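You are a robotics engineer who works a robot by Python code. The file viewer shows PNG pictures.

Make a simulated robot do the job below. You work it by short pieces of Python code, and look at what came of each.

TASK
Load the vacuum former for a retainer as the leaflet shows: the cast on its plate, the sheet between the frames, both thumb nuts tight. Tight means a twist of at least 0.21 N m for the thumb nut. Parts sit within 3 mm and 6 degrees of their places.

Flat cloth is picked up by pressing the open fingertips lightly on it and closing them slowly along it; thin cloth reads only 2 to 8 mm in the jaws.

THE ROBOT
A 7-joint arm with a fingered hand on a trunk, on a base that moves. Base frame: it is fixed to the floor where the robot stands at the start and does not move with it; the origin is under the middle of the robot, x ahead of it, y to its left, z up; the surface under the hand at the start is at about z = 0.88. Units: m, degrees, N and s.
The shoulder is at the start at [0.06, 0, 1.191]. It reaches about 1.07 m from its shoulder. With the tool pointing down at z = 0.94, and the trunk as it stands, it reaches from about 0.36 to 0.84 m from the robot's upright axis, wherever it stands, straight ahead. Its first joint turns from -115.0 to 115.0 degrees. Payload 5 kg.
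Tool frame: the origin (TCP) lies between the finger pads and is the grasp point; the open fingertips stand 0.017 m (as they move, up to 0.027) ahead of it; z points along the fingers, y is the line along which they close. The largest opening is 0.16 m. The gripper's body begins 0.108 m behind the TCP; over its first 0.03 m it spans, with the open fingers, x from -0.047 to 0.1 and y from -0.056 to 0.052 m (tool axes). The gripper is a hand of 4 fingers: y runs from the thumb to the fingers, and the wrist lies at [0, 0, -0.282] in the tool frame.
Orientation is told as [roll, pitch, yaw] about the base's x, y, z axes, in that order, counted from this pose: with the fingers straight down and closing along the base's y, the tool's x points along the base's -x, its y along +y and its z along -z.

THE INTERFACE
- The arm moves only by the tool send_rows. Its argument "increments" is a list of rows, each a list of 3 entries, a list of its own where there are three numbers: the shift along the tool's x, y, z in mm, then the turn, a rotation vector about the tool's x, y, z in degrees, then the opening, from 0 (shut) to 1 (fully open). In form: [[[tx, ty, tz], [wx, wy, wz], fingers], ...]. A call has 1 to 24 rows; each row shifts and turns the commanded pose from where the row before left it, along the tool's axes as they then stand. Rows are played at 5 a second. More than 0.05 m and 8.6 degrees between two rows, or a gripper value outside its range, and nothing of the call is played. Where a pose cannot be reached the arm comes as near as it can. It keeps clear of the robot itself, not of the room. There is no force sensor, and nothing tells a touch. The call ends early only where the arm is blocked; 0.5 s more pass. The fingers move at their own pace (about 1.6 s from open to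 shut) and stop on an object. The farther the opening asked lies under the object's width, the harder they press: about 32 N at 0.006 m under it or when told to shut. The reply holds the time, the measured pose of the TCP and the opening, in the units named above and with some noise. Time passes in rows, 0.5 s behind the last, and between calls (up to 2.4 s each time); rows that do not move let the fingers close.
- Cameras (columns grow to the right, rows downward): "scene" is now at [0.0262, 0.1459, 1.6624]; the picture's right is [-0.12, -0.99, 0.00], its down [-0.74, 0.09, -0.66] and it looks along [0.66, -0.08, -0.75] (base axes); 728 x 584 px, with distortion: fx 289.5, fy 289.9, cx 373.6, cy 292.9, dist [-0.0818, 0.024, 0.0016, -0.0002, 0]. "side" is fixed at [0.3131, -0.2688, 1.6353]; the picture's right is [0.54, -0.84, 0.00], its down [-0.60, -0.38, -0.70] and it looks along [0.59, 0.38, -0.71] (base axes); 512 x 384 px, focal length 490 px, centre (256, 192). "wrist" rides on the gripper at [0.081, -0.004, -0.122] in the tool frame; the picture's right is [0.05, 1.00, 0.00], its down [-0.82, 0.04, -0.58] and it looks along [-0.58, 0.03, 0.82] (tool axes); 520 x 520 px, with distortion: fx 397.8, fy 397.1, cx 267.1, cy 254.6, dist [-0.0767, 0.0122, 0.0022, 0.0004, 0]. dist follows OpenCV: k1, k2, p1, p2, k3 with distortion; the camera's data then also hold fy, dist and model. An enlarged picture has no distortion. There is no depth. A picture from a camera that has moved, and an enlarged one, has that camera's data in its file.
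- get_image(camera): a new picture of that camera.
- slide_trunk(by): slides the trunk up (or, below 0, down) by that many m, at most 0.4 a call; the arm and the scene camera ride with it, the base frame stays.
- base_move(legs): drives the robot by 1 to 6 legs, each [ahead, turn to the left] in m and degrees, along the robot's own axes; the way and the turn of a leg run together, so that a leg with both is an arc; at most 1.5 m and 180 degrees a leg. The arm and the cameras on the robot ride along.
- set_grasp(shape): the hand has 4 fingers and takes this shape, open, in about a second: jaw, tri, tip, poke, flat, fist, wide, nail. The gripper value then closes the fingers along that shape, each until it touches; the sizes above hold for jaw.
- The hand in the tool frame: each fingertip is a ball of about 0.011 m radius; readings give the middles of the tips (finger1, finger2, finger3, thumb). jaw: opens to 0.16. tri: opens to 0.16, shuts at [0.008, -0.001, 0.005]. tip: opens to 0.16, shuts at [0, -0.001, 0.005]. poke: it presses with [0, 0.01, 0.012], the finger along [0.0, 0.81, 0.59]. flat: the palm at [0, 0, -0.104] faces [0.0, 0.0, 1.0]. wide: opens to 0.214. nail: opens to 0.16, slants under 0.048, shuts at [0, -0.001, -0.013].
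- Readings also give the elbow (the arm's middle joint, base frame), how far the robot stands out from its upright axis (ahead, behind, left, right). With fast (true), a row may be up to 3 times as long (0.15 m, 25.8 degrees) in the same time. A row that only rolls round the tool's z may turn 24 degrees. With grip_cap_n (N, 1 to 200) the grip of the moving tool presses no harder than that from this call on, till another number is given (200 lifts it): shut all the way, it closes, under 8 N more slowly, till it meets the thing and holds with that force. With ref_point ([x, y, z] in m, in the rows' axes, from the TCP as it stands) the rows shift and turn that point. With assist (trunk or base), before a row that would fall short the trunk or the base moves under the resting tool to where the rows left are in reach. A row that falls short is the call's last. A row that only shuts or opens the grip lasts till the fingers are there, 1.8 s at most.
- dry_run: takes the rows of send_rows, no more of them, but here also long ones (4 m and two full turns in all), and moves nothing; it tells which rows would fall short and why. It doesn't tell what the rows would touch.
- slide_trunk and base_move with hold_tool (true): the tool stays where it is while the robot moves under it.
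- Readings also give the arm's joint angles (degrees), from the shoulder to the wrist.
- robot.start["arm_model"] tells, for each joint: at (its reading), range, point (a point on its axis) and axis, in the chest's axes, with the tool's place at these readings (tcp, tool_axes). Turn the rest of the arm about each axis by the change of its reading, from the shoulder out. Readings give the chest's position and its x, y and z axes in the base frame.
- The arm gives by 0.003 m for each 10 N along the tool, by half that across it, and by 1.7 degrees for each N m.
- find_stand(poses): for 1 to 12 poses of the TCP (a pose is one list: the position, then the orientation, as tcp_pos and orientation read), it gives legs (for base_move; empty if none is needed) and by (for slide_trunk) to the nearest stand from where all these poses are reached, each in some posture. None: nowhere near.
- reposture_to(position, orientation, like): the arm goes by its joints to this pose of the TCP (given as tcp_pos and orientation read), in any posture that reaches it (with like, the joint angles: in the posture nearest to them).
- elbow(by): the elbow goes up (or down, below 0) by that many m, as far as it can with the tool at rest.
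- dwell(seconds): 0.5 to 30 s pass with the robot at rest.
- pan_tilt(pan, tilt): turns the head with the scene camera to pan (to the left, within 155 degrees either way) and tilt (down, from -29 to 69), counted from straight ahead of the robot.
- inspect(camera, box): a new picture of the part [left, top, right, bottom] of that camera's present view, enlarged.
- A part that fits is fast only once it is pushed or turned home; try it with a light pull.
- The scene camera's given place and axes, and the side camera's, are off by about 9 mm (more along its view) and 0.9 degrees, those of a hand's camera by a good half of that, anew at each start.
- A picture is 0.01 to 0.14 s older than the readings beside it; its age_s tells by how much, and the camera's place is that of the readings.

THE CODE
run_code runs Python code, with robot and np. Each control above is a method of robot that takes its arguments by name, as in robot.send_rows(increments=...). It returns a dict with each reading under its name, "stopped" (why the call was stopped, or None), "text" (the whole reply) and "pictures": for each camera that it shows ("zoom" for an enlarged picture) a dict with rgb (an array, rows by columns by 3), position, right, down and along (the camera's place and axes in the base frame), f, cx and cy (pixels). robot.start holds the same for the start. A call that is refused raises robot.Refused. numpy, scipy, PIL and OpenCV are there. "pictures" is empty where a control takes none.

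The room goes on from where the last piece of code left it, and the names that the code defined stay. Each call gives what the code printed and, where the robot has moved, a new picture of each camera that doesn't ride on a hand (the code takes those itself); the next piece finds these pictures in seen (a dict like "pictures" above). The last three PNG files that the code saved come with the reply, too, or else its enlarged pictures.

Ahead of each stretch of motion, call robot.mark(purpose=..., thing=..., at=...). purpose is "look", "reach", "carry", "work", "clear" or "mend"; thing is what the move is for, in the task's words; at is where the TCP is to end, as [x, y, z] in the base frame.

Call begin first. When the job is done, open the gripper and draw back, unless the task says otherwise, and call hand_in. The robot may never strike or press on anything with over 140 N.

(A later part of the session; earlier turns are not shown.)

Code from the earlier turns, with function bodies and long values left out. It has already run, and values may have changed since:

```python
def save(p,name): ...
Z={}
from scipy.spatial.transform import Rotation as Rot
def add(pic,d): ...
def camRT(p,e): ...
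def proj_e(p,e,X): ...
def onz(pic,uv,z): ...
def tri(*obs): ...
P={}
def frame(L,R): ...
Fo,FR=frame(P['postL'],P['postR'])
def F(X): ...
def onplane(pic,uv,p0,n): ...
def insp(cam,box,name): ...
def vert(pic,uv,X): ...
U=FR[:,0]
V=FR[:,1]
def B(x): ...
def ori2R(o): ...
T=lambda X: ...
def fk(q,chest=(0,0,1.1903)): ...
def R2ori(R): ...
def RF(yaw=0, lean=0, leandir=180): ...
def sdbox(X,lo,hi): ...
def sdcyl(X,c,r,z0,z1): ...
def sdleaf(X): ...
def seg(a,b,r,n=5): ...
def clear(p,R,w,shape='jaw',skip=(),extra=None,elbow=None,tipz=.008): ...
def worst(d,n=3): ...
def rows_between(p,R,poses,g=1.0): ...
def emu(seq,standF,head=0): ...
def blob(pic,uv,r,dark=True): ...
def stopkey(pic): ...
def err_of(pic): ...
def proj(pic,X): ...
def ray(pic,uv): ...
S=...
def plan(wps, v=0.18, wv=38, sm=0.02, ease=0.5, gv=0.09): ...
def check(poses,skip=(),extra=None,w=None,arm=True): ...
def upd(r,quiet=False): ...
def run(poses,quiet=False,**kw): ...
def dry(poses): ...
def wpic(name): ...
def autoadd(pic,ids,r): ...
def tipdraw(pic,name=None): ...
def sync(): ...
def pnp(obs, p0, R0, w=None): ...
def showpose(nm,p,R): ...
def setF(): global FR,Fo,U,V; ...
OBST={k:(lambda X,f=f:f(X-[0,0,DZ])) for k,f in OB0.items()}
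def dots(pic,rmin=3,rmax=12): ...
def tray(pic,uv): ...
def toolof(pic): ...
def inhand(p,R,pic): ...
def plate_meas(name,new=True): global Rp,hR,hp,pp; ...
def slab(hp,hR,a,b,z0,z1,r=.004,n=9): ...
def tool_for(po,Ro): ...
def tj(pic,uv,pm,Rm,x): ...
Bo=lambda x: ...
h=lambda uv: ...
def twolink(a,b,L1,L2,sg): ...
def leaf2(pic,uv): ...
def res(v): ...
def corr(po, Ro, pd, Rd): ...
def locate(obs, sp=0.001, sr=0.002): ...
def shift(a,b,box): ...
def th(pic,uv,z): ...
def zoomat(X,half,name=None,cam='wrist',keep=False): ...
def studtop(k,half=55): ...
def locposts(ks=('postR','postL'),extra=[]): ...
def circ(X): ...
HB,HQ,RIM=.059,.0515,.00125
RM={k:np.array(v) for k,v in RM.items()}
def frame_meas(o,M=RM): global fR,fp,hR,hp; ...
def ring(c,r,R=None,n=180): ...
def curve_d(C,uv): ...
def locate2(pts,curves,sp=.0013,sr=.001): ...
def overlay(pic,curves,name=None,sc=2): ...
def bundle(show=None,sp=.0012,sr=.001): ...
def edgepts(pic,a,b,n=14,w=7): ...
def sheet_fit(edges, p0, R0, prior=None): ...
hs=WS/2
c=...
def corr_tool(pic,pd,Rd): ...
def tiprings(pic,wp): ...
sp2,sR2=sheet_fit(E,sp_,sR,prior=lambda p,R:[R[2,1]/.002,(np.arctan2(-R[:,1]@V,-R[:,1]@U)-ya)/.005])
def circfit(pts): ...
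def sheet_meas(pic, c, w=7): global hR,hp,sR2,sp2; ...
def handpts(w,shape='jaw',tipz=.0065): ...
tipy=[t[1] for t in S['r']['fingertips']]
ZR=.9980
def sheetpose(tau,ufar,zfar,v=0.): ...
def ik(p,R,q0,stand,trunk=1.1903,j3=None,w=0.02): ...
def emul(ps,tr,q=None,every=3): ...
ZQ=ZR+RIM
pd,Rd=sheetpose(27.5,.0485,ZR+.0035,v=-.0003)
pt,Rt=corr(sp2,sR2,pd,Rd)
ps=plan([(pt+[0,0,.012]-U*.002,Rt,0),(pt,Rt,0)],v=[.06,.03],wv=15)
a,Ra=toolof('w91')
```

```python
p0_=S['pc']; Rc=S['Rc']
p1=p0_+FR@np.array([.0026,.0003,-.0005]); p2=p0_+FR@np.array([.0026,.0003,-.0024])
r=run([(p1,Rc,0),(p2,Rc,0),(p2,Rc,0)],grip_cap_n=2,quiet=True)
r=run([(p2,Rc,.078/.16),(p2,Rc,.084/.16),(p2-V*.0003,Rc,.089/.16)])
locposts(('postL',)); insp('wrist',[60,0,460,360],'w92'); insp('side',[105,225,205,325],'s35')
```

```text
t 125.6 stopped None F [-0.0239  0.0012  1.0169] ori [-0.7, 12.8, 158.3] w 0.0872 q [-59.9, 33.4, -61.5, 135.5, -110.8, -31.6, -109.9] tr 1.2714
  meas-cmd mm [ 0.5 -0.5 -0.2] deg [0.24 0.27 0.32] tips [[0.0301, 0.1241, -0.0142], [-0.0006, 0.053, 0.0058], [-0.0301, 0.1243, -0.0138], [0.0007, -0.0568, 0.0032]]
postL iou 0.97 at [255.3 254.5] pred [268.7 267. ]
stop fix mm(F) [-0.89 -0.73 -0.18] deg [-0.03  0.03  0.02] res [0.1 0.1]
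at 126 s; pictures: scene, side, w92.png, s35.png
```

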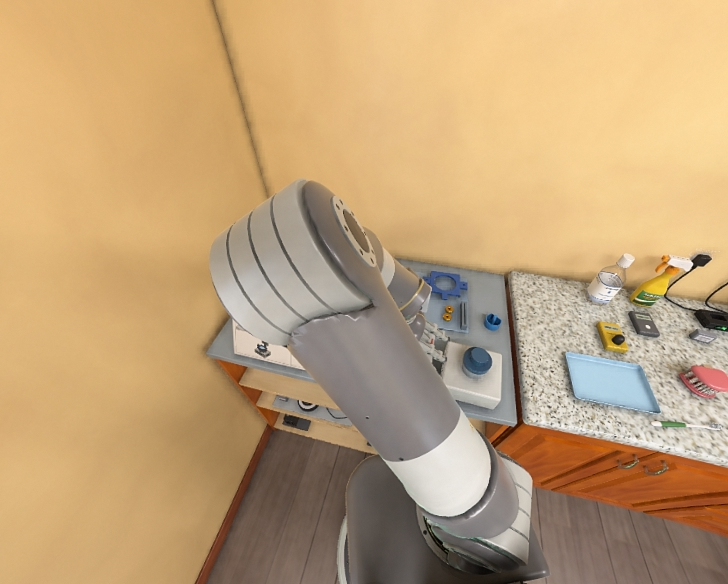

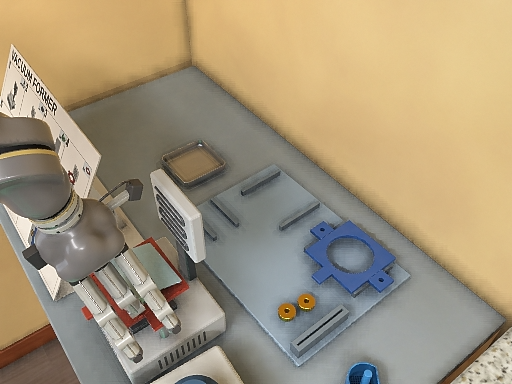

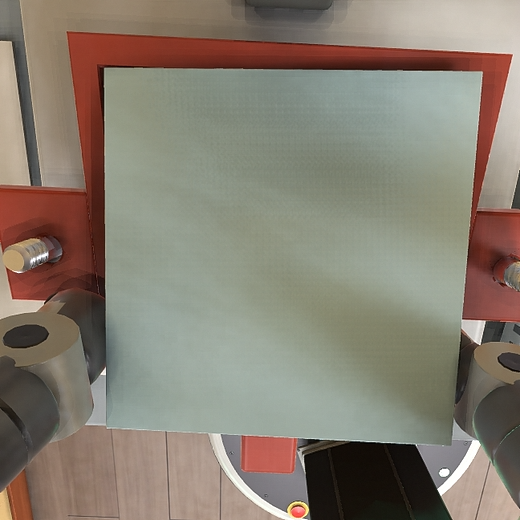

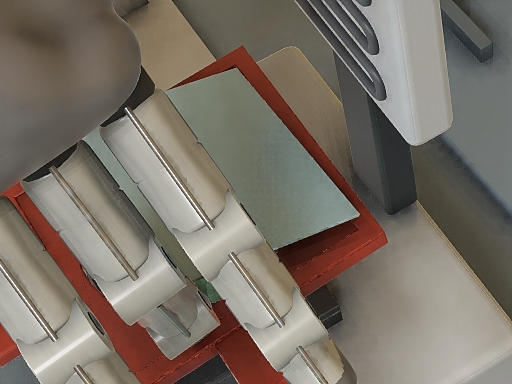

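```python
sheet_meas('w92',[(107,428),(450,445),(482,72),(104,69)],w=3)
print('tilt',np.degrees(np.arcsin(-sR2[2,0])),'roll',np.degrees(np.arcsin(sR2[2,1])))
print('far corners by both',F(tri(('w92',(104,69)),('s35',(236,68)))),F(tri(('w92',(482,72)),('s35',(359,215)))))
print('frame outer by both',F(tri(('w92',(67,31)),('s35',(243,45)))),F(tri(('w92',(512,54)),('s35',(386,236)))))
a,Ra=toolof('w92'); print('tool',F(a),[F(a+Ra@np.array(t)) for t in S['r']['fingertips']])
```

```text
pnp rms 0.23 sd mm [0.2  0.19 0.28] deg [0.41 0.44 0.17]
 fit rms 0.64 sd [0.06 0.06 0.06] [0.15 0.17 0.05]
sheet [ 0.0038 -0.001   1.022 ] corners [array([-0.0459,  0.048 ,  1.0317]), array([-0.0428, -0.0513,  1.0378]), array([ 0.0535, -0.05  ,  1.0124]), array([0.0504, 0.0494, 1.0062])]
 in hand [0.0278 0.0034 0.0024] 
 [[ 0.8855  0.0552 -0.4614]
 [-0.0193  0.9964  0.0823]
 [ 0.4643 -0.064   0.8834]]
 tip in sheet [-0.0245  0.0477  0.0202]
 tip in sheet [-0.0225 -0.0615  0.0082]
tilt 14.816793680678613 roll 3.543868760363812
far corners by both [0.0501 0.0495 1.0055] [ 0.0531 -0.0501  1.0117]
frame outer by both [0.0583 0.0582 1.0063] [ 0.0588 -0.06    1.004 ]
tool [-0.0238  0.0027  1.0182] [array([ 0.0012, -0.1219,  1.0372]), array([-0.0236, -0.0502,  1.0118]), array([-0.0574, -0.1214,  1.0234]), array([-0.0219,  0.0595,  1.016 ])]
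at 126 s; pictures: none, as the robot has not moved
```

```python
p=S['pc']; Rc=S['Rc']
r=run([(p+[0,0,.0015],Rc,.089/.16),(p+[0,0,.0027]+V*.002,Rc,.093/.16),(p+[0,0,.0027]+V*.0042,Rc,.0975/.16)])
locposts(('postL',)); insp('wrist',[60,0,460,360],'w93'); insp('side',[105,225,205,325],'s36')
```

```text
t 126.6 stopped None F [-0.0226  0.003   1.0194] ori [-0.6, 12.8, 158.2] w 0.0996 q [-60.8, 33.4, -62.1, 135.4, -111.4, -31.9, -108.6] tr 1.2713
  meas-cmd mm [ 1.8 -2.9 -0.4] deg [0.14 0.28 0.2 ] tips [[0.0303, 0.1238, -0.0147], [0.0002, 0.0602, 0.0057], [-0.03, 0.123, -0.015], [-0.0002, -0.0607, 0.0044]]
postL iou 0.96 at [269.8 263. ] pred [267.6 265.7]
stop fix mm(F) [-0.17  0.13  0.1 ] deg [0.01 0.01 0.  ] res [-0.  0.]
at 127 s; pictures: scene, side, w93.png, s36.png
```

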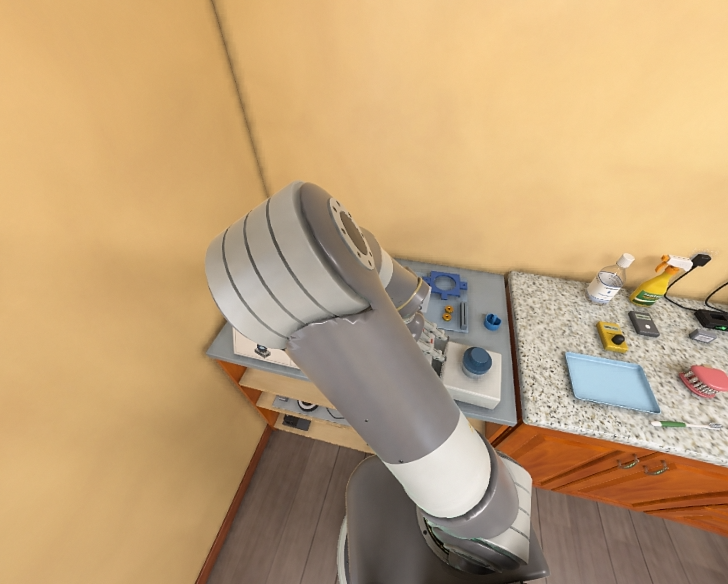

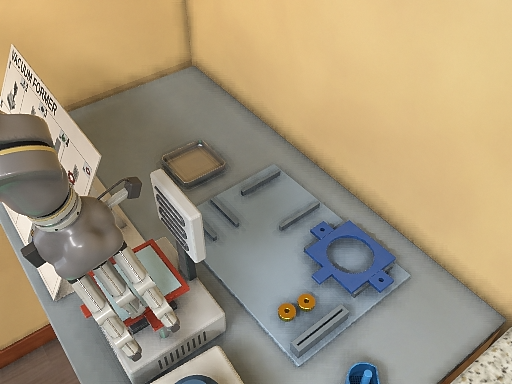

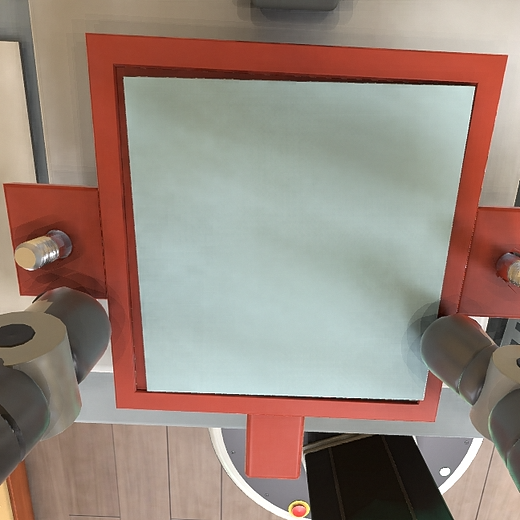

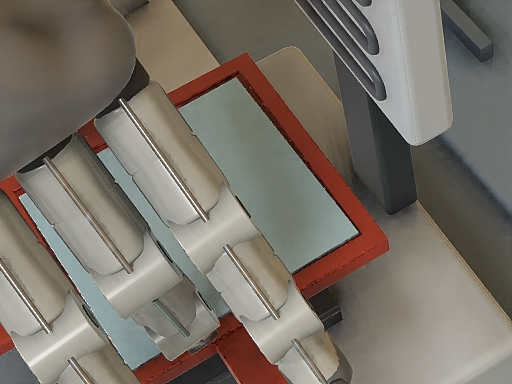

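```python
import inspect as _i
print(S.keys()); print(F(S['pc']),F(S['pm']),S['g'],S['shape'])
print(OBST.keys() if isinstance(OBST,dict) else [o[0] for o in OBST])
print(P)
print(RM)
wpic('w94')
```

```text
dict_keys(['pc', 'Rc', 'g', 'shape', 'r', 'pm', 'Rm', 'q', 'tr', 'dp', 'dR'])
[-0.0244  0.0059  1.0198] [-0.0226  0.003   1.0194] 0.609375 tip
dict_keys(['heater', 'coil', 'column', 'former', 'postL', 'postR', 'leaf', 'pot', 'cup', 'holder', 'sheet', 'table', 'wall', 'plate', 'cast', 'red', 'blue'])
{'postL': array([0.6008, 0.1909, 1.0208]), 'postR': array([0.5478, 0.0529, 1.0208]), 'pinL': array([0.6117, 0.1464, 0.95  ]), 'pinR': array([0.5859, 0.079 , 0.95  ]), 'hBL': array([0.5936, 0.1308, 0.9439]), 'hBM': array([0.5883, 0.1168, 0.9439]), 'hBR': array([0.5829, 0.1028, 0.9439]), 'hML': array([0.5796, 0.1361, 0.9439]), 'hMM': array([0.5743, 0.1221, 0.9439]), 'hMR': array([0.5689, 0.1081, 0.9439]), 'hFL': array([0.5656, 0.1415, 0.9439]), 'hFM': array([0.5603, 0.1275, 0.9439]), 'hFR': array([0.5549, 0.1135, 0.9439]), 'bL': array([ 0.8978, -0.0415,  0.911 ]), 'bR': array([ 0.8478, -0.181 ,  0.911 ]), 'nutF': array([ 0.7435, -0.0873,  0.9062]), 'nutN': array([ 0.7093, -0.0679,  0.9061]), 'bBL': array([ 0.9472, -0.0752,  0.9109]), 'bBR': array([ 0.9082, -0.1861,  0.911 ]), 'bFL': array([ 0.835 , -0.0361,  0.9109]), 'bFR': array([ 0.7975, -0.1465,  0.911 ]), 'shB': array([ 0.7566, -0.1453,  0.9889]), 'rL': array([0.9678, 0.1448, 0.9109]), 'rR': array([0.918 , 0.0052, 0.911 ]), 'rBL': array([1.0172, 0.1108, 0.912 ]), 'rBR': array([0.9779, 0.0002, 0.912 ]), 'rFL': array([0.9069, 0.1501, 0.9119]), 'rFR': array([0.8664, 0.0386, 0.9121]), 'pBL': array([0.8757, 0.1937, 0.9118]), 'pBR': array([0.844 , 0.1052, 0.9118]), 'pFR': array([0.7708, 0.1315, 0.9118]), 'qFR': array([0.8761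, 0.0438, 0.9119]), 'qFL': array([0.9116, 0.1405, 0.912 ]), 'qBL': array([1.0084, 0.106 , 0.9119]), 'pFL': array([0.8023, 0.2198, 0.9119]), 'dBR': array([0.8348, 0.1357, 0.9092]), 'dFR': array([0.8066, 0.1458, 0.9092]), 'dBL': array([0.849 , 0.1754, 0.9091]), 'dFL': array([0.8208, 0.1854, 0.9092]), 'cBR': array([0.8029, 0.0259, 0.9037]), 'sB': array([ 0.7569, -0.1456,  0.9879]), 'sF': array([ 0.6635, -0.1121,  0.9877]), 'plBR': array([0.5941, 0.0646, 0.9508])}
{'rFR': array([-0.059 , -0.059 ,  0.0013]), 'rFL': array([-0.059 ,  0.059 ,  0.0013]), 'rBR': array([ 0.059 , -0.059 ,  0.0013]), 'rBL': array([0.059 , 0.059 , 0.0013]), 'qFR': array([-0.0515, -0.0515,  0.0013]), 'qFL': array([-0.0515,  0.0515,  0.0013]), 'qBR': array([ 0.0515, -0.0515,  0.0013]), 'qBL': array([0.0515, 0.0515, 0.0013]), 'rR': array([ 0.   , -0.074,  0.   ]), 'rL': array([0.   , 0.074, 0.   ])}
at 127 s; pictures: w94.png
```

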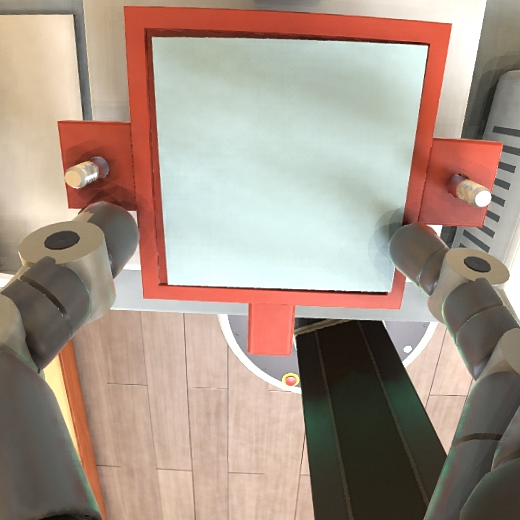

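```python
insp('wrist',[340,0,480,140],'w95')
insp('wrist',[310,190,450,330],'w96')
c=proj(seen['side'],B([0,0,1.0]))
print(c)
c=np.ravel(c)
insp('side',[int(c[0]-60),int(c[1]-45),int(c[0]+60),int(c[1]+45)],'s37')
```

```text
Traceback (most recent call last):
  File "code110", line 3, in <module>
    c=proj(seen['side'],B([0,0,1.0]))
  File "code23", line 22, in proj
    def proj(pic,X): return proj_e(Z[pic],err_of(pic),X)
                                   ~^^^^^
TypeError: unhashable type: 'dict'
at 127 s; pictures: w95.png, w96.png
```

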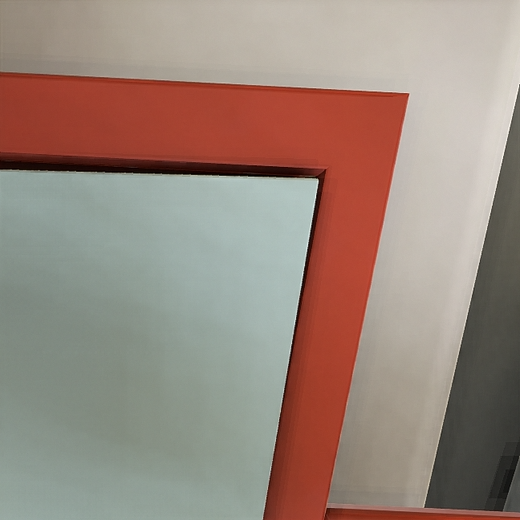

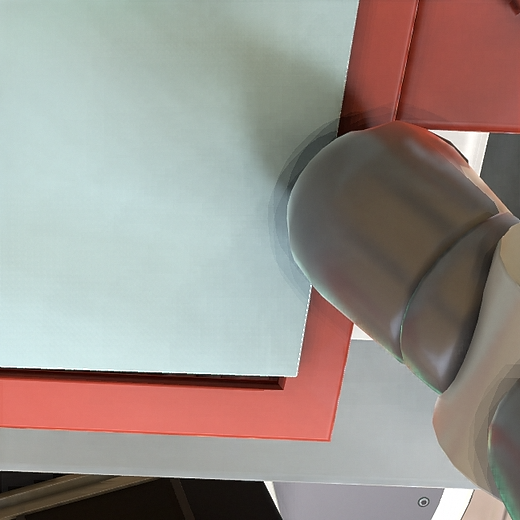

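```python
import dis
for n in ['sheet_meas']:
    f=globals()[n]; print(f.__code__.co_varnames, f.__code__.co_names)
r=S['r']; print({k:r[k] for k in r if k not in('pictures','text')})
try:
    out=sheet_meas('w94',[(166,286),(390,291),(426,46),(152,37)])
    print(out)
except Exception as e: print('ERR',e)
insp('wrist',[100,0,240,140],'w97')
insp('wrist',[100,190,240,330],'w98')
c=np.ravel(proj('s36',B([0,0,1.0]))); print(c, Z['s36'].keys())
```

```text
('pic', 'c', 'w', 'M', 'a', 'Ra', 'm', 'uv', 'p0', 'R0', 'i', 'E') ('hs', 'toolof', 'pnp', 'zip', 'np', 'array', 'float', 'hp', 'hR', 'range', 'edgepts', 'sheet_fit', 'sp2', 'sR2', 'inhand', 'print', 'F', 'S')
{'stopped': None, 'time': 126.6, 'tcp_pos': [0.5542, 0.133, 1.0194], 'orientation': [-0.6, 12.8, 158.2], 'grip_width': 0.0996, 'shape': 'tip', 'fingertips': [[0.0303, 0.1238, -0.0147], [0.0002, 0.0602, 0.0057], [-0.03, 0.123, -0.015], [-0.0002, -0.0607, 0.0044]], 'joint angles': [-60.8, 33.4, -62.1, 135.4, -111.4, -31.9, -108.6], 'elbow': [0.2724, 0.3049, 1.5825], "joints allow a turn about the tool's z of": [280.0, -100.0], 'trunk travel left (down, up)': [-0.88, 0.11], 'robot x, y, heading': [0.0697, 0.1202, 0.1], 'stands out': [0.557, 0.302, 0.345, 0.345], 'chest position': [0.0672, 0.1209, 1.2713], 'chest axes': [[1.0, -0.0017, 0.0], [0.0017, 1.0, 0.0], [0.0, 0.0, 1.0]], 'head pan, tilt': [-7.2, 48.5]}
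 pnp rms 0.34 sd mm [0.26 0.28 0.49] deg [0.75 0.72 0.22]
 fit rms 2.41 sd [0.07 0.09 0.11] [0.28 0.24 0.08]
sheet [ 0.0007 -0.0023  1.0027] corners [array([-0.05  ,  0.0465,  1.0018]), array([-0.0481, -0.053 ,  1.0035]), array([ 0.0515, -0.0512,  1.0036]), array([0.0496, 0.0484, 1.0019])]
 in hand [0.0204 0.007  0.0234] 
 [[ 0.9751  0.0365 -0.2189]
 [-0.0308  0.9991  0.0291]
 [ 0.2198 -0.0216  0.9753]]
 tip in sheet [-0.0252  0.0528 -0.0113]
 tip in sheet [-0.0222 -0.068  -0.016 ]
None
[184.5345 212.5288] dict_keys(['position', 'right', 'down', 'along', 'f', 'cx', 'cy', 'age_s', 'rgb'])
at 127 s; pictures: w97.png, w98.png
```

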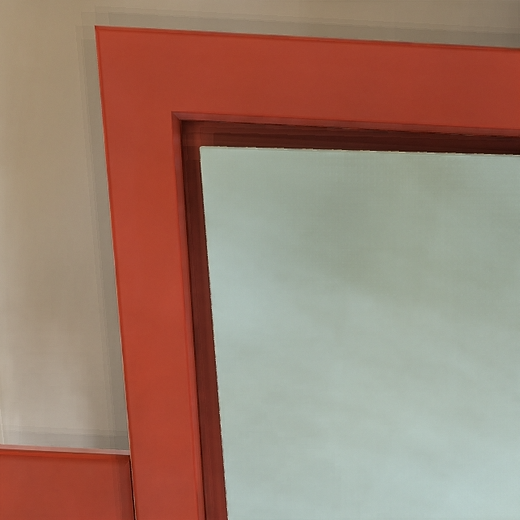

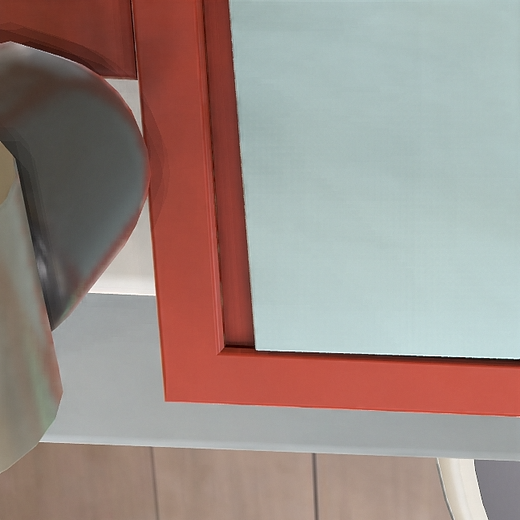

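```python
print(np.round(FR.T@S['Rc'],4)); print(np.round(FR.T@S['Rm'],4))
for k in OBST: print(k, OBST[k] if not hasattr(OBST[k],'shape') else OBST[k].shape)
for lean in (13,17,20,24):
    for u in (-0.0225,0.0,):
        R=RF(180,lean,180)
        print(lean,u,clear(B([u,0,1.017]),R,0.05,'tip',skip=['sheet','red','blue','cast','plate']))
```

```text
[[ 0.9739 -0.0154  0.2264]
 [-0.0167 -0.9999  0.0041]
 [ 0.2263 -0.0078 -0.974 ]]
[[ 0.9751 -0.0119  0.2217]
 [-0.0139 -0.9999  0.0073]
 [ 0.2215 -0.0102 -0.9751]]
heater <function <lambda> at 0x7f6fe8440e00>
coil <function <lambda> at 0x7f6fe84432e0>
column <function <lambda> at 0x7f6fe84431a0>
former <function <lambda> at 0x7f6fe8443100>
postL <function <lambda> at 0x7f6fe8443060>
postR <function <lambda> at 0x7f6fe8442f20>
leaf <function <lambda> at 0x7f6fe62e49a0>
pot <function <lambda> at 0x7f6fe8442480>
cup <function <lambda> at 0x7f6fe842fc40>
holder <function <lambda> at 0x7f6fe8442ac0>
sheet <function <lambda> at 0x7f6fe842fba0>
table <function <lambda> at 0x7f6fe8443420>
wall <function <lambda> at 0x7f6fe8443380>
plate <function <lambda> at 0x7f6fe8443240>
cast <function <lambda> at 0x7f6fe8440c20>
red <function <lambda> at 0x7f6fe842fec0>
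blue <function <lambda> at 0x7f6fe84423e0>
13 -0.0225 {'heater': 0.028416134022069807, 'coil': 0.03450734357921584, 'column': 0.09160245678127847, 'former': 0.05620503948171808, 'postL': 0.024429866135261588, 'postR': 0.018750592852437707, 'leaf': 0.05508292868896983, 'pot': 0.04084622552519576, 'cup': 0.2439406709156658, 'holder': 0.18991341163178913, 'table': 0.10920503948171813, 'wall': 0.45419606852449634}
13 0.0 {'heater': 0.006140909598842878, 'coil': 0.01785054590235966, 'column': 0.06974115874599136, 'former': 0.05620503948171808, 'postL': 0.016794047413823544, 'postR': 0.00801084931933629, 'leaf': 0.051656326361041754, 'pot': 0.03758563029888415, 'cup': 0.22912157086982204, 'holder': 0.173655010620277, 'table': 0.10920503948171813, 'wall': 0.4316960685244963}
17 -0.0225 {'heater': 0.03880402951318783, 'coil': 0.04478767386887418, 'column': 0.09123996652382552, 'former': 0.05634956195229569, 'postL': 0.024687146968935432, 'postR': 0.019325221332961568, 'leaf': 0.055988878141923326, 'pot': 0.040196864538945096, 'cup': 0.24570564664988082, 'holder': 0.192079465376931, 'table': 0.10934956195229574, 'wall': 0.46425791175485565}
17 0.0 {'heater': 0.016682191204291368, 'coil': 0.026945743095888125, 'column': 0.06938375214693214, 'former': 0.05634956195229569, 'postL': 0.016807249679989922, 'postR': 0.008031239649500931, 'leaf': 0.051803887327283624, 'pot': 0.0368114610611769, 'cup': 0.23086834598616685, 'holder': 0.1758356153377311, 'table': 0.10934956195229574, 'wall': 0.4417579117548557}
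20 -0.0225 {'heater': 0.04670140711015909, 'coil': 0.05244991435308431, 'column': 0.09097306691937845, 'former': 0.05648245903371264, 'postL': 0.02487762927867316, 'postR': 0.019746368043572358, 'leaf': 0.05668133910391179, 'pot': 0.0397397838104005, 'cup': 0.24705848288993976, 'holder': 0.19372345803488542, 'table': 0.10948245903371269, 'wall': 0.47194207067712945}
20 0.0 {'heater': 0.024624171045365156, 'coil': 0.03392869808140249, 'column': 0.06912063461819237, 'former': 0.05648245903371264, 'postL': 0.01681943894373946, 'postR': 0.008050533922359032, 'leaf': 0.051975435173217135, 'pot': 0.03628435252973421, 'cup': 0.2322024969034147, 'holder': 0.17748251330961415, 'table': 0.10948245903371269, 'wall': 0.4494420706771295}
24 -0.0225 {'heater': 0.05728416453494729, 'coil': 0.0625911807554383, 'column': 0.09062521281733041, 'former': 0.05669163633885911, 'postL': 0.025127401612284488, 'postR': 0.020293388998695077, 'leaf': 0.057599966448053194, 'pot': 0.0391747740435696, 'cup': 0.24889326854271748, 'holder': 0.19593219207445667, 'table': 0.10969163633885916, 'wall': 0.48233128068629066}
24 0.0 {'heater': 0.035204600776709, 'coil': 0.043337493903617325, 'column': 0.06877776012216454, 'former': 0.05669163633885911, 'postL': 0.016838719289366366, 'postR': 0.008081934297215595, 'leaf': 0.0522644006369206, 'pot': 0.035659528792238826, 'cup': 0.23400583061485467, 'holder': 0.17968471053178708, 'table': 0.10969163633885916, 'wall': 0.4598312806862907}
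at 127 s; pictures: none, as the robot has not moved
```

```python
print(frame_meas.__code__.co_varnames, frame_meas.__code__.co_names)
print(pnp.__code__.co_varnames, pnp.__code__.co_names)
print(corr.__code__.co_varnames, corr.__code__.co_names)
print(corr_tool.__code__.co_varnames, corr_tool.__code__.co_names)
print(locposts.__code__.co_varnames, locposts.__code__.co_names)
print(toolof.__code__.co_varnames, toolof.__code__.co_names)
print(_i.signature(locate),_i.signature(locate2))
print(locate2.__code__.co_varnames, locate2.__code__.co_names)
o=[('w95',(409,93),'rBR'),('w95',(326,170),'qBR'),('w96',(331,440),'rFR'),('w96',(284,390),'qFR'),('w97',(96,26),'rBL'),('w97',(172,112),'qBL'),('w98',(165,401),'rFL'),('w98',(217,354),'qFL')]
for fmt in (lambda:[(p,k,uv) for p,uv,k in o], lambda:o, lambda:[(k,p,uv) for p,uv,k in o]):
    try:
        print(frame_meas(fmt())); break
    except Exception as e: print('ERR',repr(e))
```

```text
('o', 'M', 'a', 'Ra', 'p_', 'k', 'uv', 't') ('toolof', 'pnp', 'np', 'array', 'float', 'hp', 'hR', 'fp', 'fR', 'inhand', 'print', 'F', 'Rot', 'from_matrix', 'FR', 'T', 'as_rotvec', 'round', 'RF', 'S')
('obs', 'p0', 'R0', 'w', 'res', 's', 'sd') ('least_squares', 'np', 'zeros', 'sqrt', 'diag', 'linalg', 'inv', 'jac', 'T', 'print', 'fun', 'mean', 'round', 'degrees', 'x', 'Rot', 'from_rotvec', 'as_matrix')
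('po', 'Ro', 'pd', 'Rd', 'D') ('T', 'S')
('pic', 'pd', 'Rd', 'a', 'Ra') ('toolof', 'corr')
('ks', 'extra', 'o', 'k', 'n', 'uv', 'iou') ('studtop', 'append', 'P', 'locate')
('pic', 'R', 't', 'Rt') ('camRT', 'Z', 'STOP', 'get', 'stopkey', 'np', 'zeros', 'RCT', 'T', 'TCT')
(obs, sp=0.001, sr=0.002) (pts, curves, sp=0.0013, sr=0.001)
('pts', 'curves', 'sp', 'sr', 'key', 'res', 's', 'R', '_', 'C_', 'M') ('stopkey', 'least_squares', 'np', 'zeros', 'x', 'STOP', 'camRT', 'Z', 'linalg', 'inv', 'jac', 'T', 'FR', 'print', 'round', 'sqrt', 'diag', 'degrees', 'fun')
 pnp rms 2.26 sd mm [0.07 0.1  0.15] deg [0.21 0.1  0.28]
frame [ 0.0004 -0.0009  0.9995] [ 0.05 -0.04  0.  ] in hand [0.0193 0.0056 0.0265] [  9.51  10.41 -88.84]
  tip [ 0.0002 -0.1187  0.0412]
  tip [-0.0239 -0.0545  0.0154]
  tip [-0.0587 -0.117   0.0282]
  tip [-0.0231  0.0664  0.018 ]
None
at 127 s; pictures: none, as the robot has not moved
```

```python
pc0,Rc0=S['pc'].copy(),S['Rc'].copy()
R19=Rot.from_rotvec(np.radians(6)*(-V)).as_matrix()@Rc0
print(np.round(FR.T@R19,3))
p1=pc0+FR@np.array([0.002,-0.003,0.004]); p2=pc0+FR@np.array([0.023,-0.007,0.003])
ps=plan([(p1,Rc0,0.056/0.16),(p2,R19,0.052/0.16)],v=0.05)
print(len(ps)); 
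for p,R,g in ps: print(np.round(F(p),4),round(g*0.16,3))
print(check(ps,skip=['sheet','red','blue','cast','plate']))
print(dry(ps))
```

```text
[[ 0.945 -0.014  0.327]
 [-0.017 -1.     0.004]
 [ 0.327 -0.009 -0.945]]
8
[-0.0243  0.0057  1.02  ] 0.095
[-0.0239  0.0052  1.0207] 0.087
[-0.0232  0.0042  1.022 ] 0.075
[-0.0203  0.0029  1.023 ] 0.062
[-0.0144  0.0014  1.0233] 0.055
[-0.0076  0.0001  1.0231] 0.053
[-0.0029 -0.0008  1.0228] 0.052
[-0.0014 -0.0011  1.0228] 0.052
8 rows; clear postL:7 postR:10 heater:25 coil:37 pot:38 | ik err 0.0 [ -59.   32.  -59.  137. -106.  -22. -119.]
{'heater': 0.025247827519329018, 'coil': 0.036794397394646, 'column': 0.06998631723263385, 'former': 0.05873402496080739, 'postL': 0.006728770028380909, 'postR': 0.009631828690385001, 'leaf': 0.04446566264149029, 'pot': 0.03764788436653882, 'cup': 0.23503546830688202, 'holder': 0.18182702790019967, 'table': 0.11173402496080743, 'wall': 0.44843977814735553}
every row is in reach
None
at 127 s; pictures: scene, side
```

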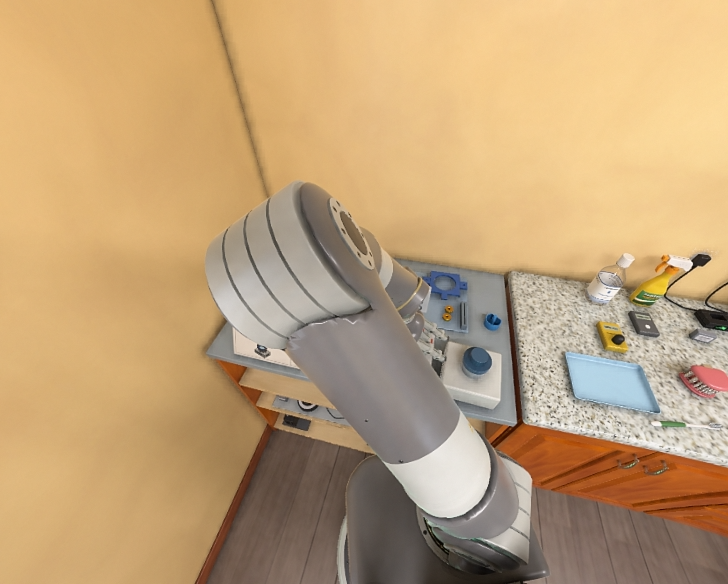

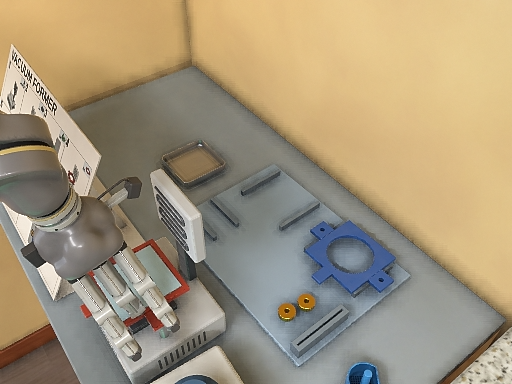

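```python
robot.mark(purpose="reach",thing="sheet",at=[float(x) for x in p2])
run(ps,grip_cap_n=200)
print(S['r']['fingertips'],F(S['pm']))
wpic('w99')
```

```text
t 129.0 stopped None F [ 0.0007 -0.0025  1.0222] ori [-0.6, 19.0, 158.4] w 0.0502 q [-58.1, 31.2, -58.9, 136.7, -106.5, -22.3, -119.3] tr 1.2714
  meas-cmd mm [ 2.1 -1.4 -0.6] deg [0.03 0.08 0.41] tips [[0.0303, 0.1238, -0.0147], [0.0, 0.0361, 0.0077], [-0.0303, 0.1252, -0.0155], [-0.0004, -0.0377, 0.0034]]
[[0.0303, 0.1238, -0.0147], [0.0, 0.0361, 0.0077], [-0.0303, 0.1252, -0.0155], [-0.0004, -0.0377, 0.0034]] [ 0.0007 -0.0025  1.0222]
at 129 s; pictures: scene, side, w99.png
```

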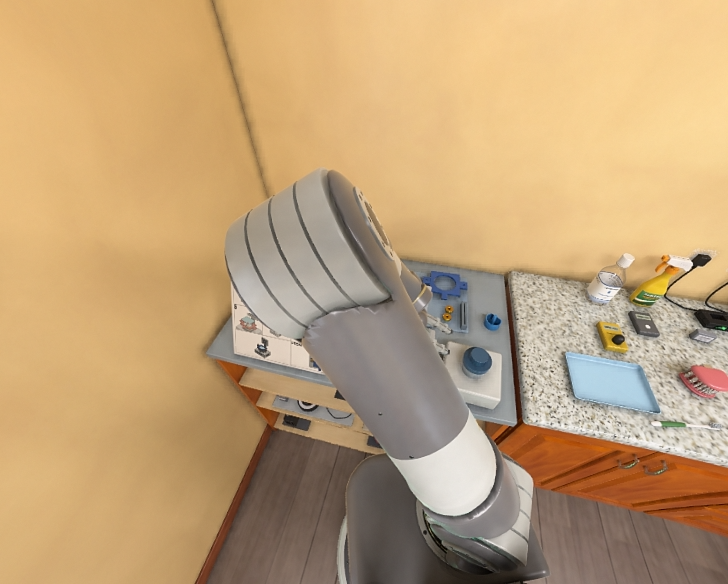

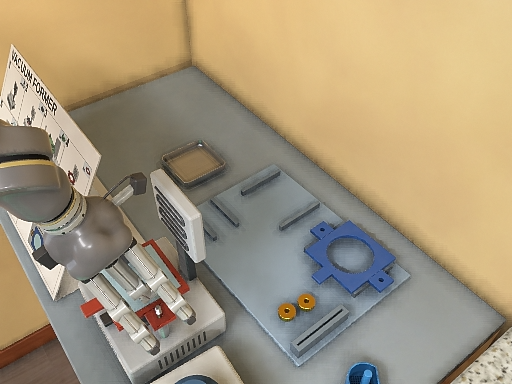

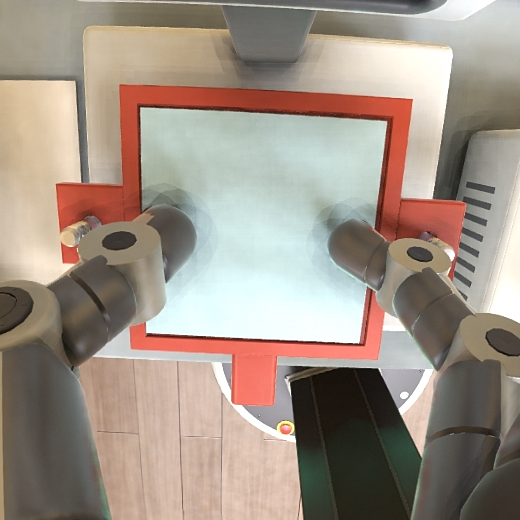

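```python
insp('wrist',[100,65,220,185],'w100')
insp('wrist',[310,75,430,195],'w101')
insp('wrist',[290,270,410,390],'w102')
insp('wrist',[100,260,220,380],'w103')
from PIL import Image
im=np.vstack([np.hstack([Z['w100']['rgb'],Z['w101']['rgb']]),np.hstack([Z['w103']['rgb'],Z['w102']['rgb']])])
Image.fromarray(im).save('m1.png')
```

```text
at 129 s; pictures: w102.png, w103.png, m1.png
```

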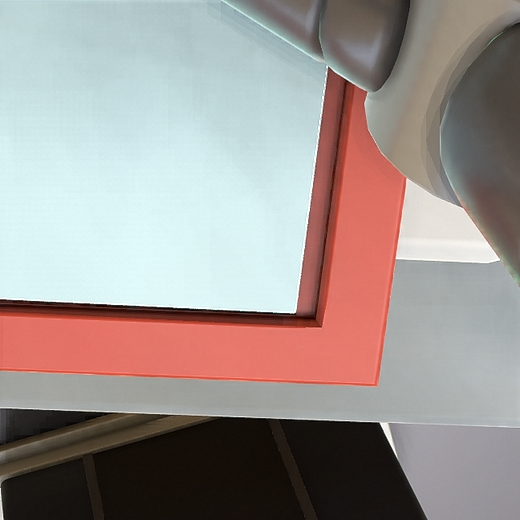

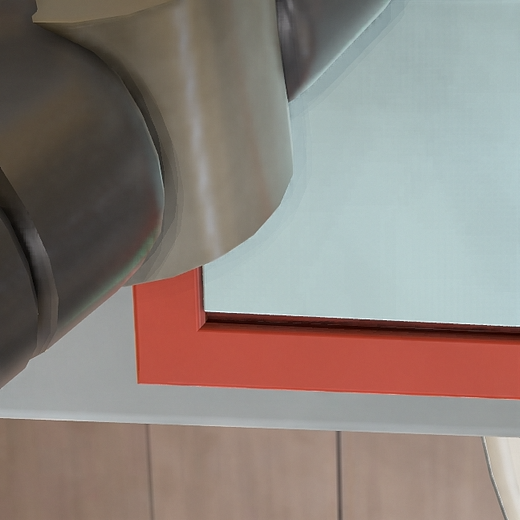

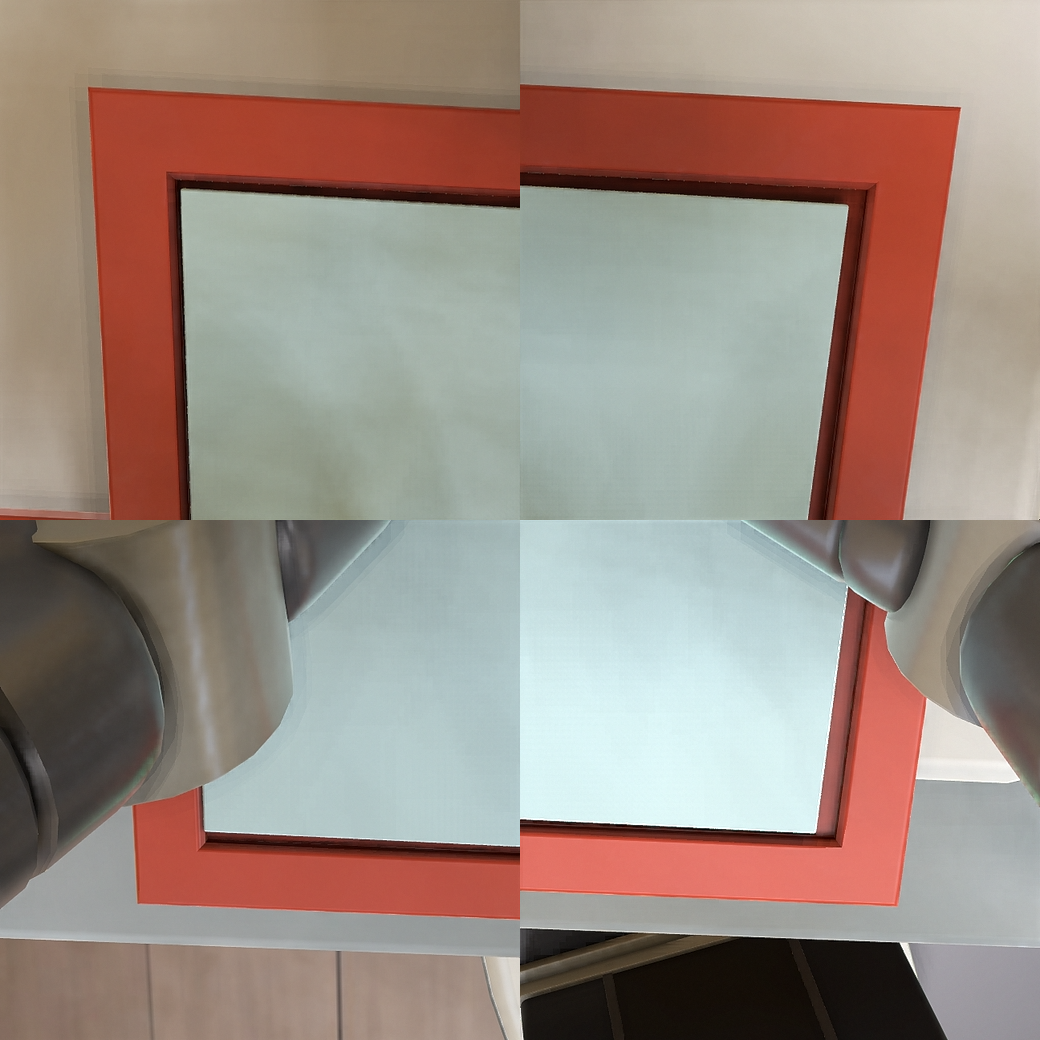

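```python
insp('side',[296,210,408,294],'s38')
insp('side',[266,284,330,332],'s39')
for k in ['bL','bR','bBL','bBR','bFL','bFR']: print(k,F(P[k]),proj('s38',P[k]))
for k in ['nutF','nutN']: print(k,F(P[k]),proj('s39',P[k]))
```

```text
bL [ 0.3606 -0.0369  0.911 ] [[116.6238  77.3241]]
bR [ 0.3639 -0.1851  0.911 ] [[378.7925 308.9137]]
bBL [ 0.4188 -0.0507  0.9109] [[238.9037  35.9952]]
bBR [ 0.4221 -0.1682  0.911 ] [[449.0255 209.0469]]
bFL [ 0.3001 -0.0544  0.9109] [[ 34.2975 170.7307]]
bFR [ 0.3046 -0.1709  0.911 ] [[242.0902 360.9159]]
nutF [ 0.233  -0.1349  0.9062] [[302.8799 105.2107]]
nutN [ 0.1941 -0.1291  0.9061] [[145.3527 180.0587]]
at 129 s; pictures: s38.png, s39.png
```

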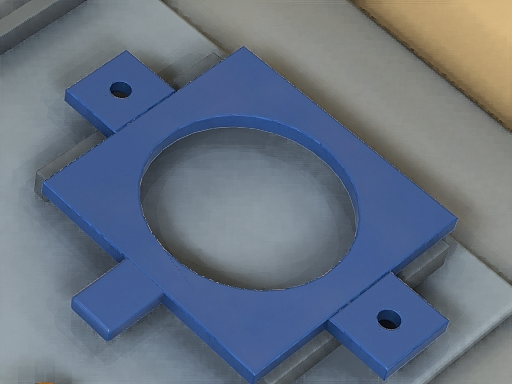

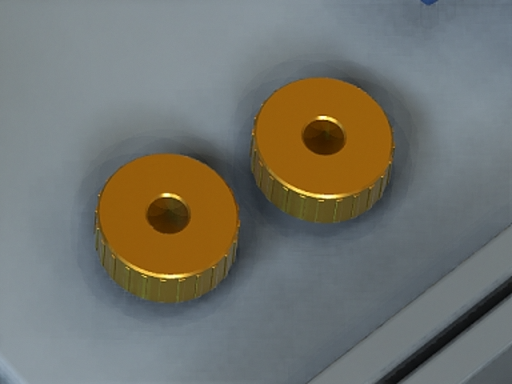

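```python
ob={'bL':(121,89.5),'bR':(389,319.5),'bBL':(244.5,46.5),'bBR':(458,219),'bFL':(42,184),'bFR':(254,376)}
Pb={k:onz('s38',uv,0.911) for k,uv in ob.items()}
for k in Pb: print(k,np.round(F(Pb[k]),4))
Mb={'bL':(0,0.074),'bR':(0,-0.074),'bBL':(0.059,0.059),'bBR':(0.059,-0.059),'bFL':(-0.059,0.059),'bFR':(-0.059,-0.059)}
A=np.array([Mb[k] for k in Pb]); Bm=np.array([F(Pb[k])[:2] for k in Pb])
cb=Bm.mean(0); H=A.T@(Bm-cb); yawb=np.degrees(np.arctan2(H[0,1]-H[1,0],H[0,0]+H[1,1])); print(cb,yawb)
for n,uv in (('nutF',(324,135)),('nutN',(168,213))): print(n,np.round(F(onz('s39',uv,0.9061)),4))
print(np.round(FR.T@RF(90),3))
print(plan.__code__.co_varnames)
```

```text
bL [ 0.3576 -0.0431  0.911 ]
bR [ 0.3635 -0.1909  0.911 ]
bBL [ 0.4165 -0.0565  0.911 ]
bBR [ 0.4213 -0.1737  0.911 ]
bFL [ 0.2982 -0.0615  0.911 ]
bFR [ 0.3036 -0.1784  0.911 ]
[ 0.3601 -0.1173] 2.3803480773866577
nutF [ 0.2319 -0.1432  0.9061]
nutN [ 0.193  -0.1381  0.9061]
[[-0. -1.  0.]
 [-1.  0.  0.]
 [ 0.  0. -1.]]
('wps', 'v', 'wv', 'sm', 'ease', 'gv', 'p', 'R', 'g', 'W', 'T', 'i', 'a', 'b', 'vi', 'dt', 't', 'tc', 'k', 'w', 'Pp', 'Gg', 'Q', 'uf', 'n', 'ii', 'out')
at 129 s; pictures: none, as the robot has not moved
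```

```python
a,Ra=toolof('w99')
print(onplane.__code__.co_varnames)
def onx(pic,uv,x):
    a,Ra=toolof(pic); X=onplane(pic,uv,a+Ra[:,0]*x,Ra[:,0]); return np.round(Ra.T@(X-a),4)
for nm,uv in (('f2 dist',(421,254)),('f2 mid',(505,342)),('th dist',(118,241)),('th mid',(8,308))):
    print(nm,[onx('w99',uv,x) for x in (0.012,0.016)])
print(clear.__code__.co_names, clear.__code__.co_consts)
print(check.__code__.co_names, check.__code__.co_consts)
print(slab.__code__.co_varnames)
```

```text
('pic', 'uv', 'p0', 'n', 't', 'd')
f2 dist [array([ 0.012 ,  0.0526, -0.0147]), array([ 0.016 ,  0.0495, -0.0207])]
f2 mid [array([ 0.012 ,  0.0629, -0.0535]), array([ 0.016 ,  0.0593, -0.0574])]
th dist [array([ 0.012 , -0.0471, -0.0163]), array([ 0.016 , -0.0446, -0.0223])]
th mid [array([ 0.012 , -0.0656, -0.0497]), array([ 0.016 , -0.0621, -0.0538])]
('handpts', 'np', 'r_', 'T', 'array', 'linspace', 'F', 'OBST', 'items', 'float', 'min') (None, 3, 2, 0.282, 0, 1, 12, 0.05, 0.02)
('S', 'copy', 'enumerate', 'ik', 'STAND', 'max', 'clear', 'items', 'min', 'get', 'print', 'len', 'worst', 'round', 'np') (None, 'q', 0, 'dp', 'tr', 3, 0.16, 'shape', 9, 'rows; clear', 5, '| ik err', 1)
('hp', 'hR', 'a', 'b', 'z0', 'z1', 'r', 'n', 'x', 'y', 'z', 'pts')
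at 129 s; pictures: none, as the robot has not moved
```

```python
def bluegrip(c,yaw,ztop=0.911):
    cy,sy=np.cos(np.radians(yaw)),np.sin(np.radians(yaw))
    d=np.array([-0.066,-0.0017]); q=c+np.array([cy*d[0]-sy*d[1],sy*d[0]+cy*d[1]])
    return B([q[0],q[1],ztop+0.002]),RF(90+yaw+3,3,0)
pg,Rg=bluegrip(cb,yawb); print(F(pg)); print(np.round(FR.T@Rg,3))
g0=S['g']
wps=[(B([-0.008,-0.012,1.056]),RF(178,19,180),g0),(B([-0.02,-0.12,1.10]),RF(150,13,180),g0),(B([0.12,-0.195,1.085]),RF(115,0,180),g0),(pg+np.array([0,0,0.075]),Rg,g0)]
ps=plan(wps,v=0.2)
check(ps,skip=['sheet','red','blue','cast','plate']); dry(ps)
print(emul(ps,S['tr']))
```

```text
[ 0.2942 -0.1218  0.913 ]
[[ 0.094 -0.994 -0.052]
 [-0.996 -0.094 -0.   ]
 [-0.005  0.052 -0.999]]
18 rows; clear postR:13 postL:22 heater:26 pot:39 coil:42 | ik err 0.0 [  -4.   72.  -52.   56. -103.  -89.    3.]
every row is in reach
2 [-0.01  -0.031  1.061] [ -67.   29.  -74.  138. -114.  -30. -106.] 0.0
5 [-0.012 -0.112  1.095] [ -64.   29.  -86.  137. -118.  -43.  -88.] 0.0
8 [ 0.059 -0.162  1.092] [ -38.   40.  -73.  120. -113.  -61.  -65.] 0.0
11 [ 0.145 -0.183  1.07 ] [ -20.   51.  -64.   98. -108.  -76.  -39.] 0.0
14 [ 0.24  -0.144  1.018] [ -11.   64.  -56.   75. -104.  -83.  -14.] 0.0
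17 [ 0.294 -0.122  0.988] [  -4.   72.  -52.   56. -103.  -89.    3.] 0.0
[  -3.7756   72.0289  -52.0274   55.6208 -102.7169  -89.1595    2.8455]
at 129 s; pictures: scene, side
```

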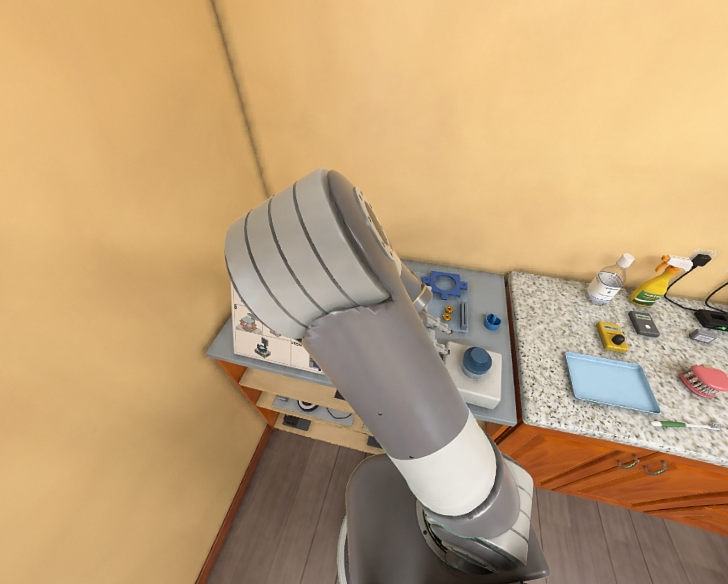

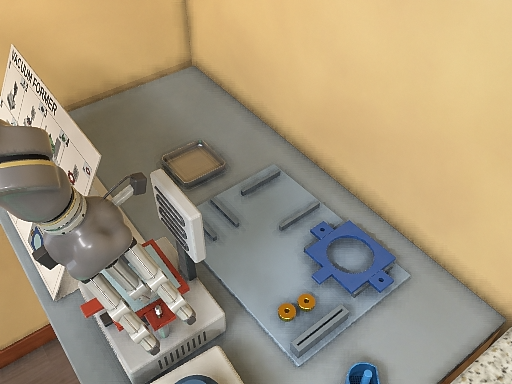

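```python
print([ (j['range']) for j in robot.start['arm_model']['joints']] if 'joints' in robot.start['arm_model'] else robot.start['arm_model'])
q_=emul(ps+[(pg+np.array([0,0,d]),Rg,g0) for d in (0.05,0.025,0)],S['tr'])
robot.mark(purpose="reach",thing="blue frame",at=[float(x) for x in pg])
run(ps)
r=robot.set_grasp(shape='jaw'); upd(r); S['shape']='jaw'; S['g']=1.0
wpic('w104')
```

```text
{'at': [8.56, 8.59, 9.95, 97.47, -27.38, 88.15, -114.14], 'range': [[-112.0, 112.0], [-18.0, 155.0], [-147.0, 147.0], [2.0, 147.0], [-164.0, 164.0], [-164.0, 164.0], [-172.0, 172.0]], 'point': [[0.06, -0.0001, -0.0999], [0.06, -0.0001, 0.0001], [0.0771, -0.0027, 0.1148], [0.1562, -0.0077, 0.3768], [0.2879, -0.0048, 0.3803], [0.5449, 0.0029, 0.307], [0.5449, 0.0029, 0.237]], 'axis': [[0.0, 0.0001, -1.0], [0.1488, 0.9889, 0.0001], [0.1476, -0.0223, 0.9888], [-0.0224, 0.9994, 0.0259], [0.9612, 0.0287, -0.2743], [0.3541, 0.7903, -0.5001], [0.0001, 0.0, -1.0]], 'slides': [False, False, False, False, False, False, False], 'tcp': [0.5449, 0.0029, 0.0252], 'tool_axes': [[-1.0, -0.0001, -0.0001], [-0.0001, 1.0, 0.0], [0.0001, 0.0, -1.0]]}
2 [-0.01  -0.031  1.061] [ -67.   29.  -74.  138. -114.  -30. -106.] 0.0
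5 [-0.012 -0.112  1.095] [ -64.   29.  -86.  137. -118.  -43.  -88.] 0.0
8 [ 0.059 -0.162  1.092] [ -38.   40.  -73.  120. -113.  -61.  -65.] 0.0
11 [ 0.145 -0.183  1.07 ] [ -20.   51.  -64.   98. -108.  -76.  -39.] 0.0
14 [ 0.24  -0.144  1.018] [ -11.   64.  -56.   75. -104.  -83.  -14.] 0.0
17 [ 0.294 -0.122  0.988] [  -4.   72.  -52.   56. -103.  -89.    3.] 0.0
20 [ 0.294 -0.122  0.913] [  -3.   79.  -51.   54. -102.  -83.    0.] 0.0
t 133.1 stopped None F [ 0.2949 -0.1215  0.9883] ori [3.0, -0.3, 74.4] w 0.0509 q [-3.3, 71.9, -50.8, 54.9, -104.0, -89.1, 3.4] tr 1.2719
  meas-cmd mm [0.6 0.3 0.3] deg [0.02 0.01 0.01] tips [[0.0304, 0.1247, -0.0144], [0.0, 0.0361, 0.0077], [-0.0303, 0.1252, -0.0155], [0.0, -0.039, 0.0044]]
t 134.0 stopped None F [ 0.295  -0.1216  0.9884] ori [3.0, -0.3, 74.4] w 0.16 q [-3.3, 71.8, -50.8, 55.0, -104.0, -89.0, 3.2] tr 1.2719
  meas-cmd mm [0.8 0.1 0.4] deg [0.02 0.01 0.01] tips [[0.0301, 0.0911, 0.0064], [0.0004, 0.0896, 0.0072], [-0.0297, 0.0923, 0.006], [0.0, -0.0889, 0.006]]
at 134 s; pictures: scene, side, w104.png
```

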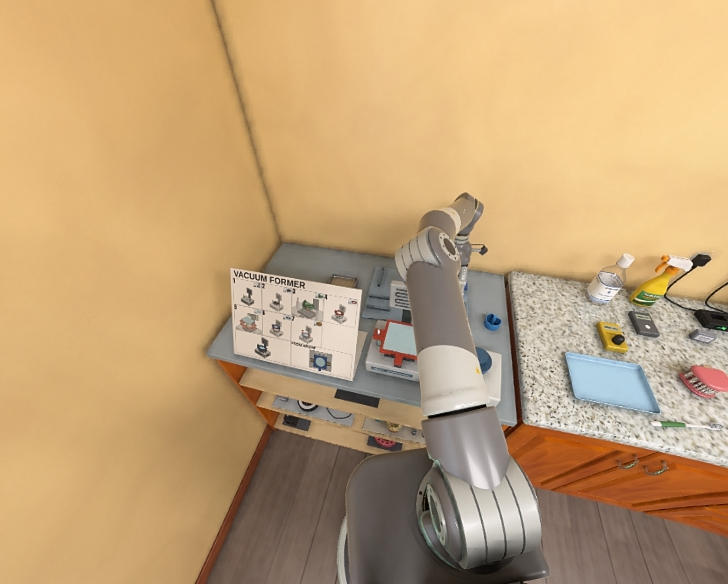

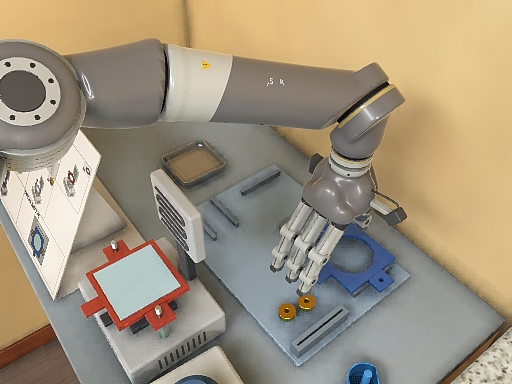

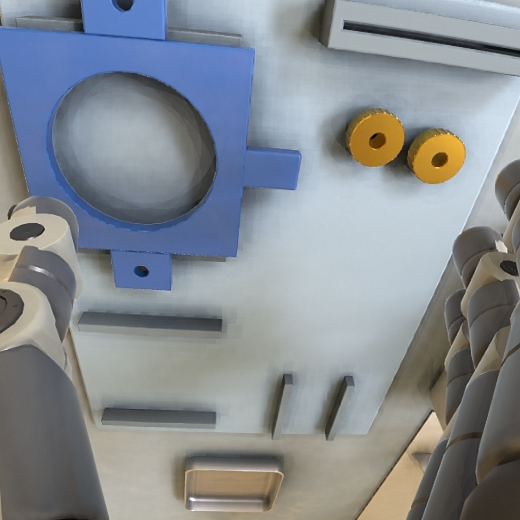

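```python
insp('wrist',[100,20,310,230],'w105')
insp('wrist',[335,85,475,225],'w106')
insp('scene',[225,275,365,387],'c16')
```

```text
at 134 s; pictures: w105.png, w106.png, c16.png
```

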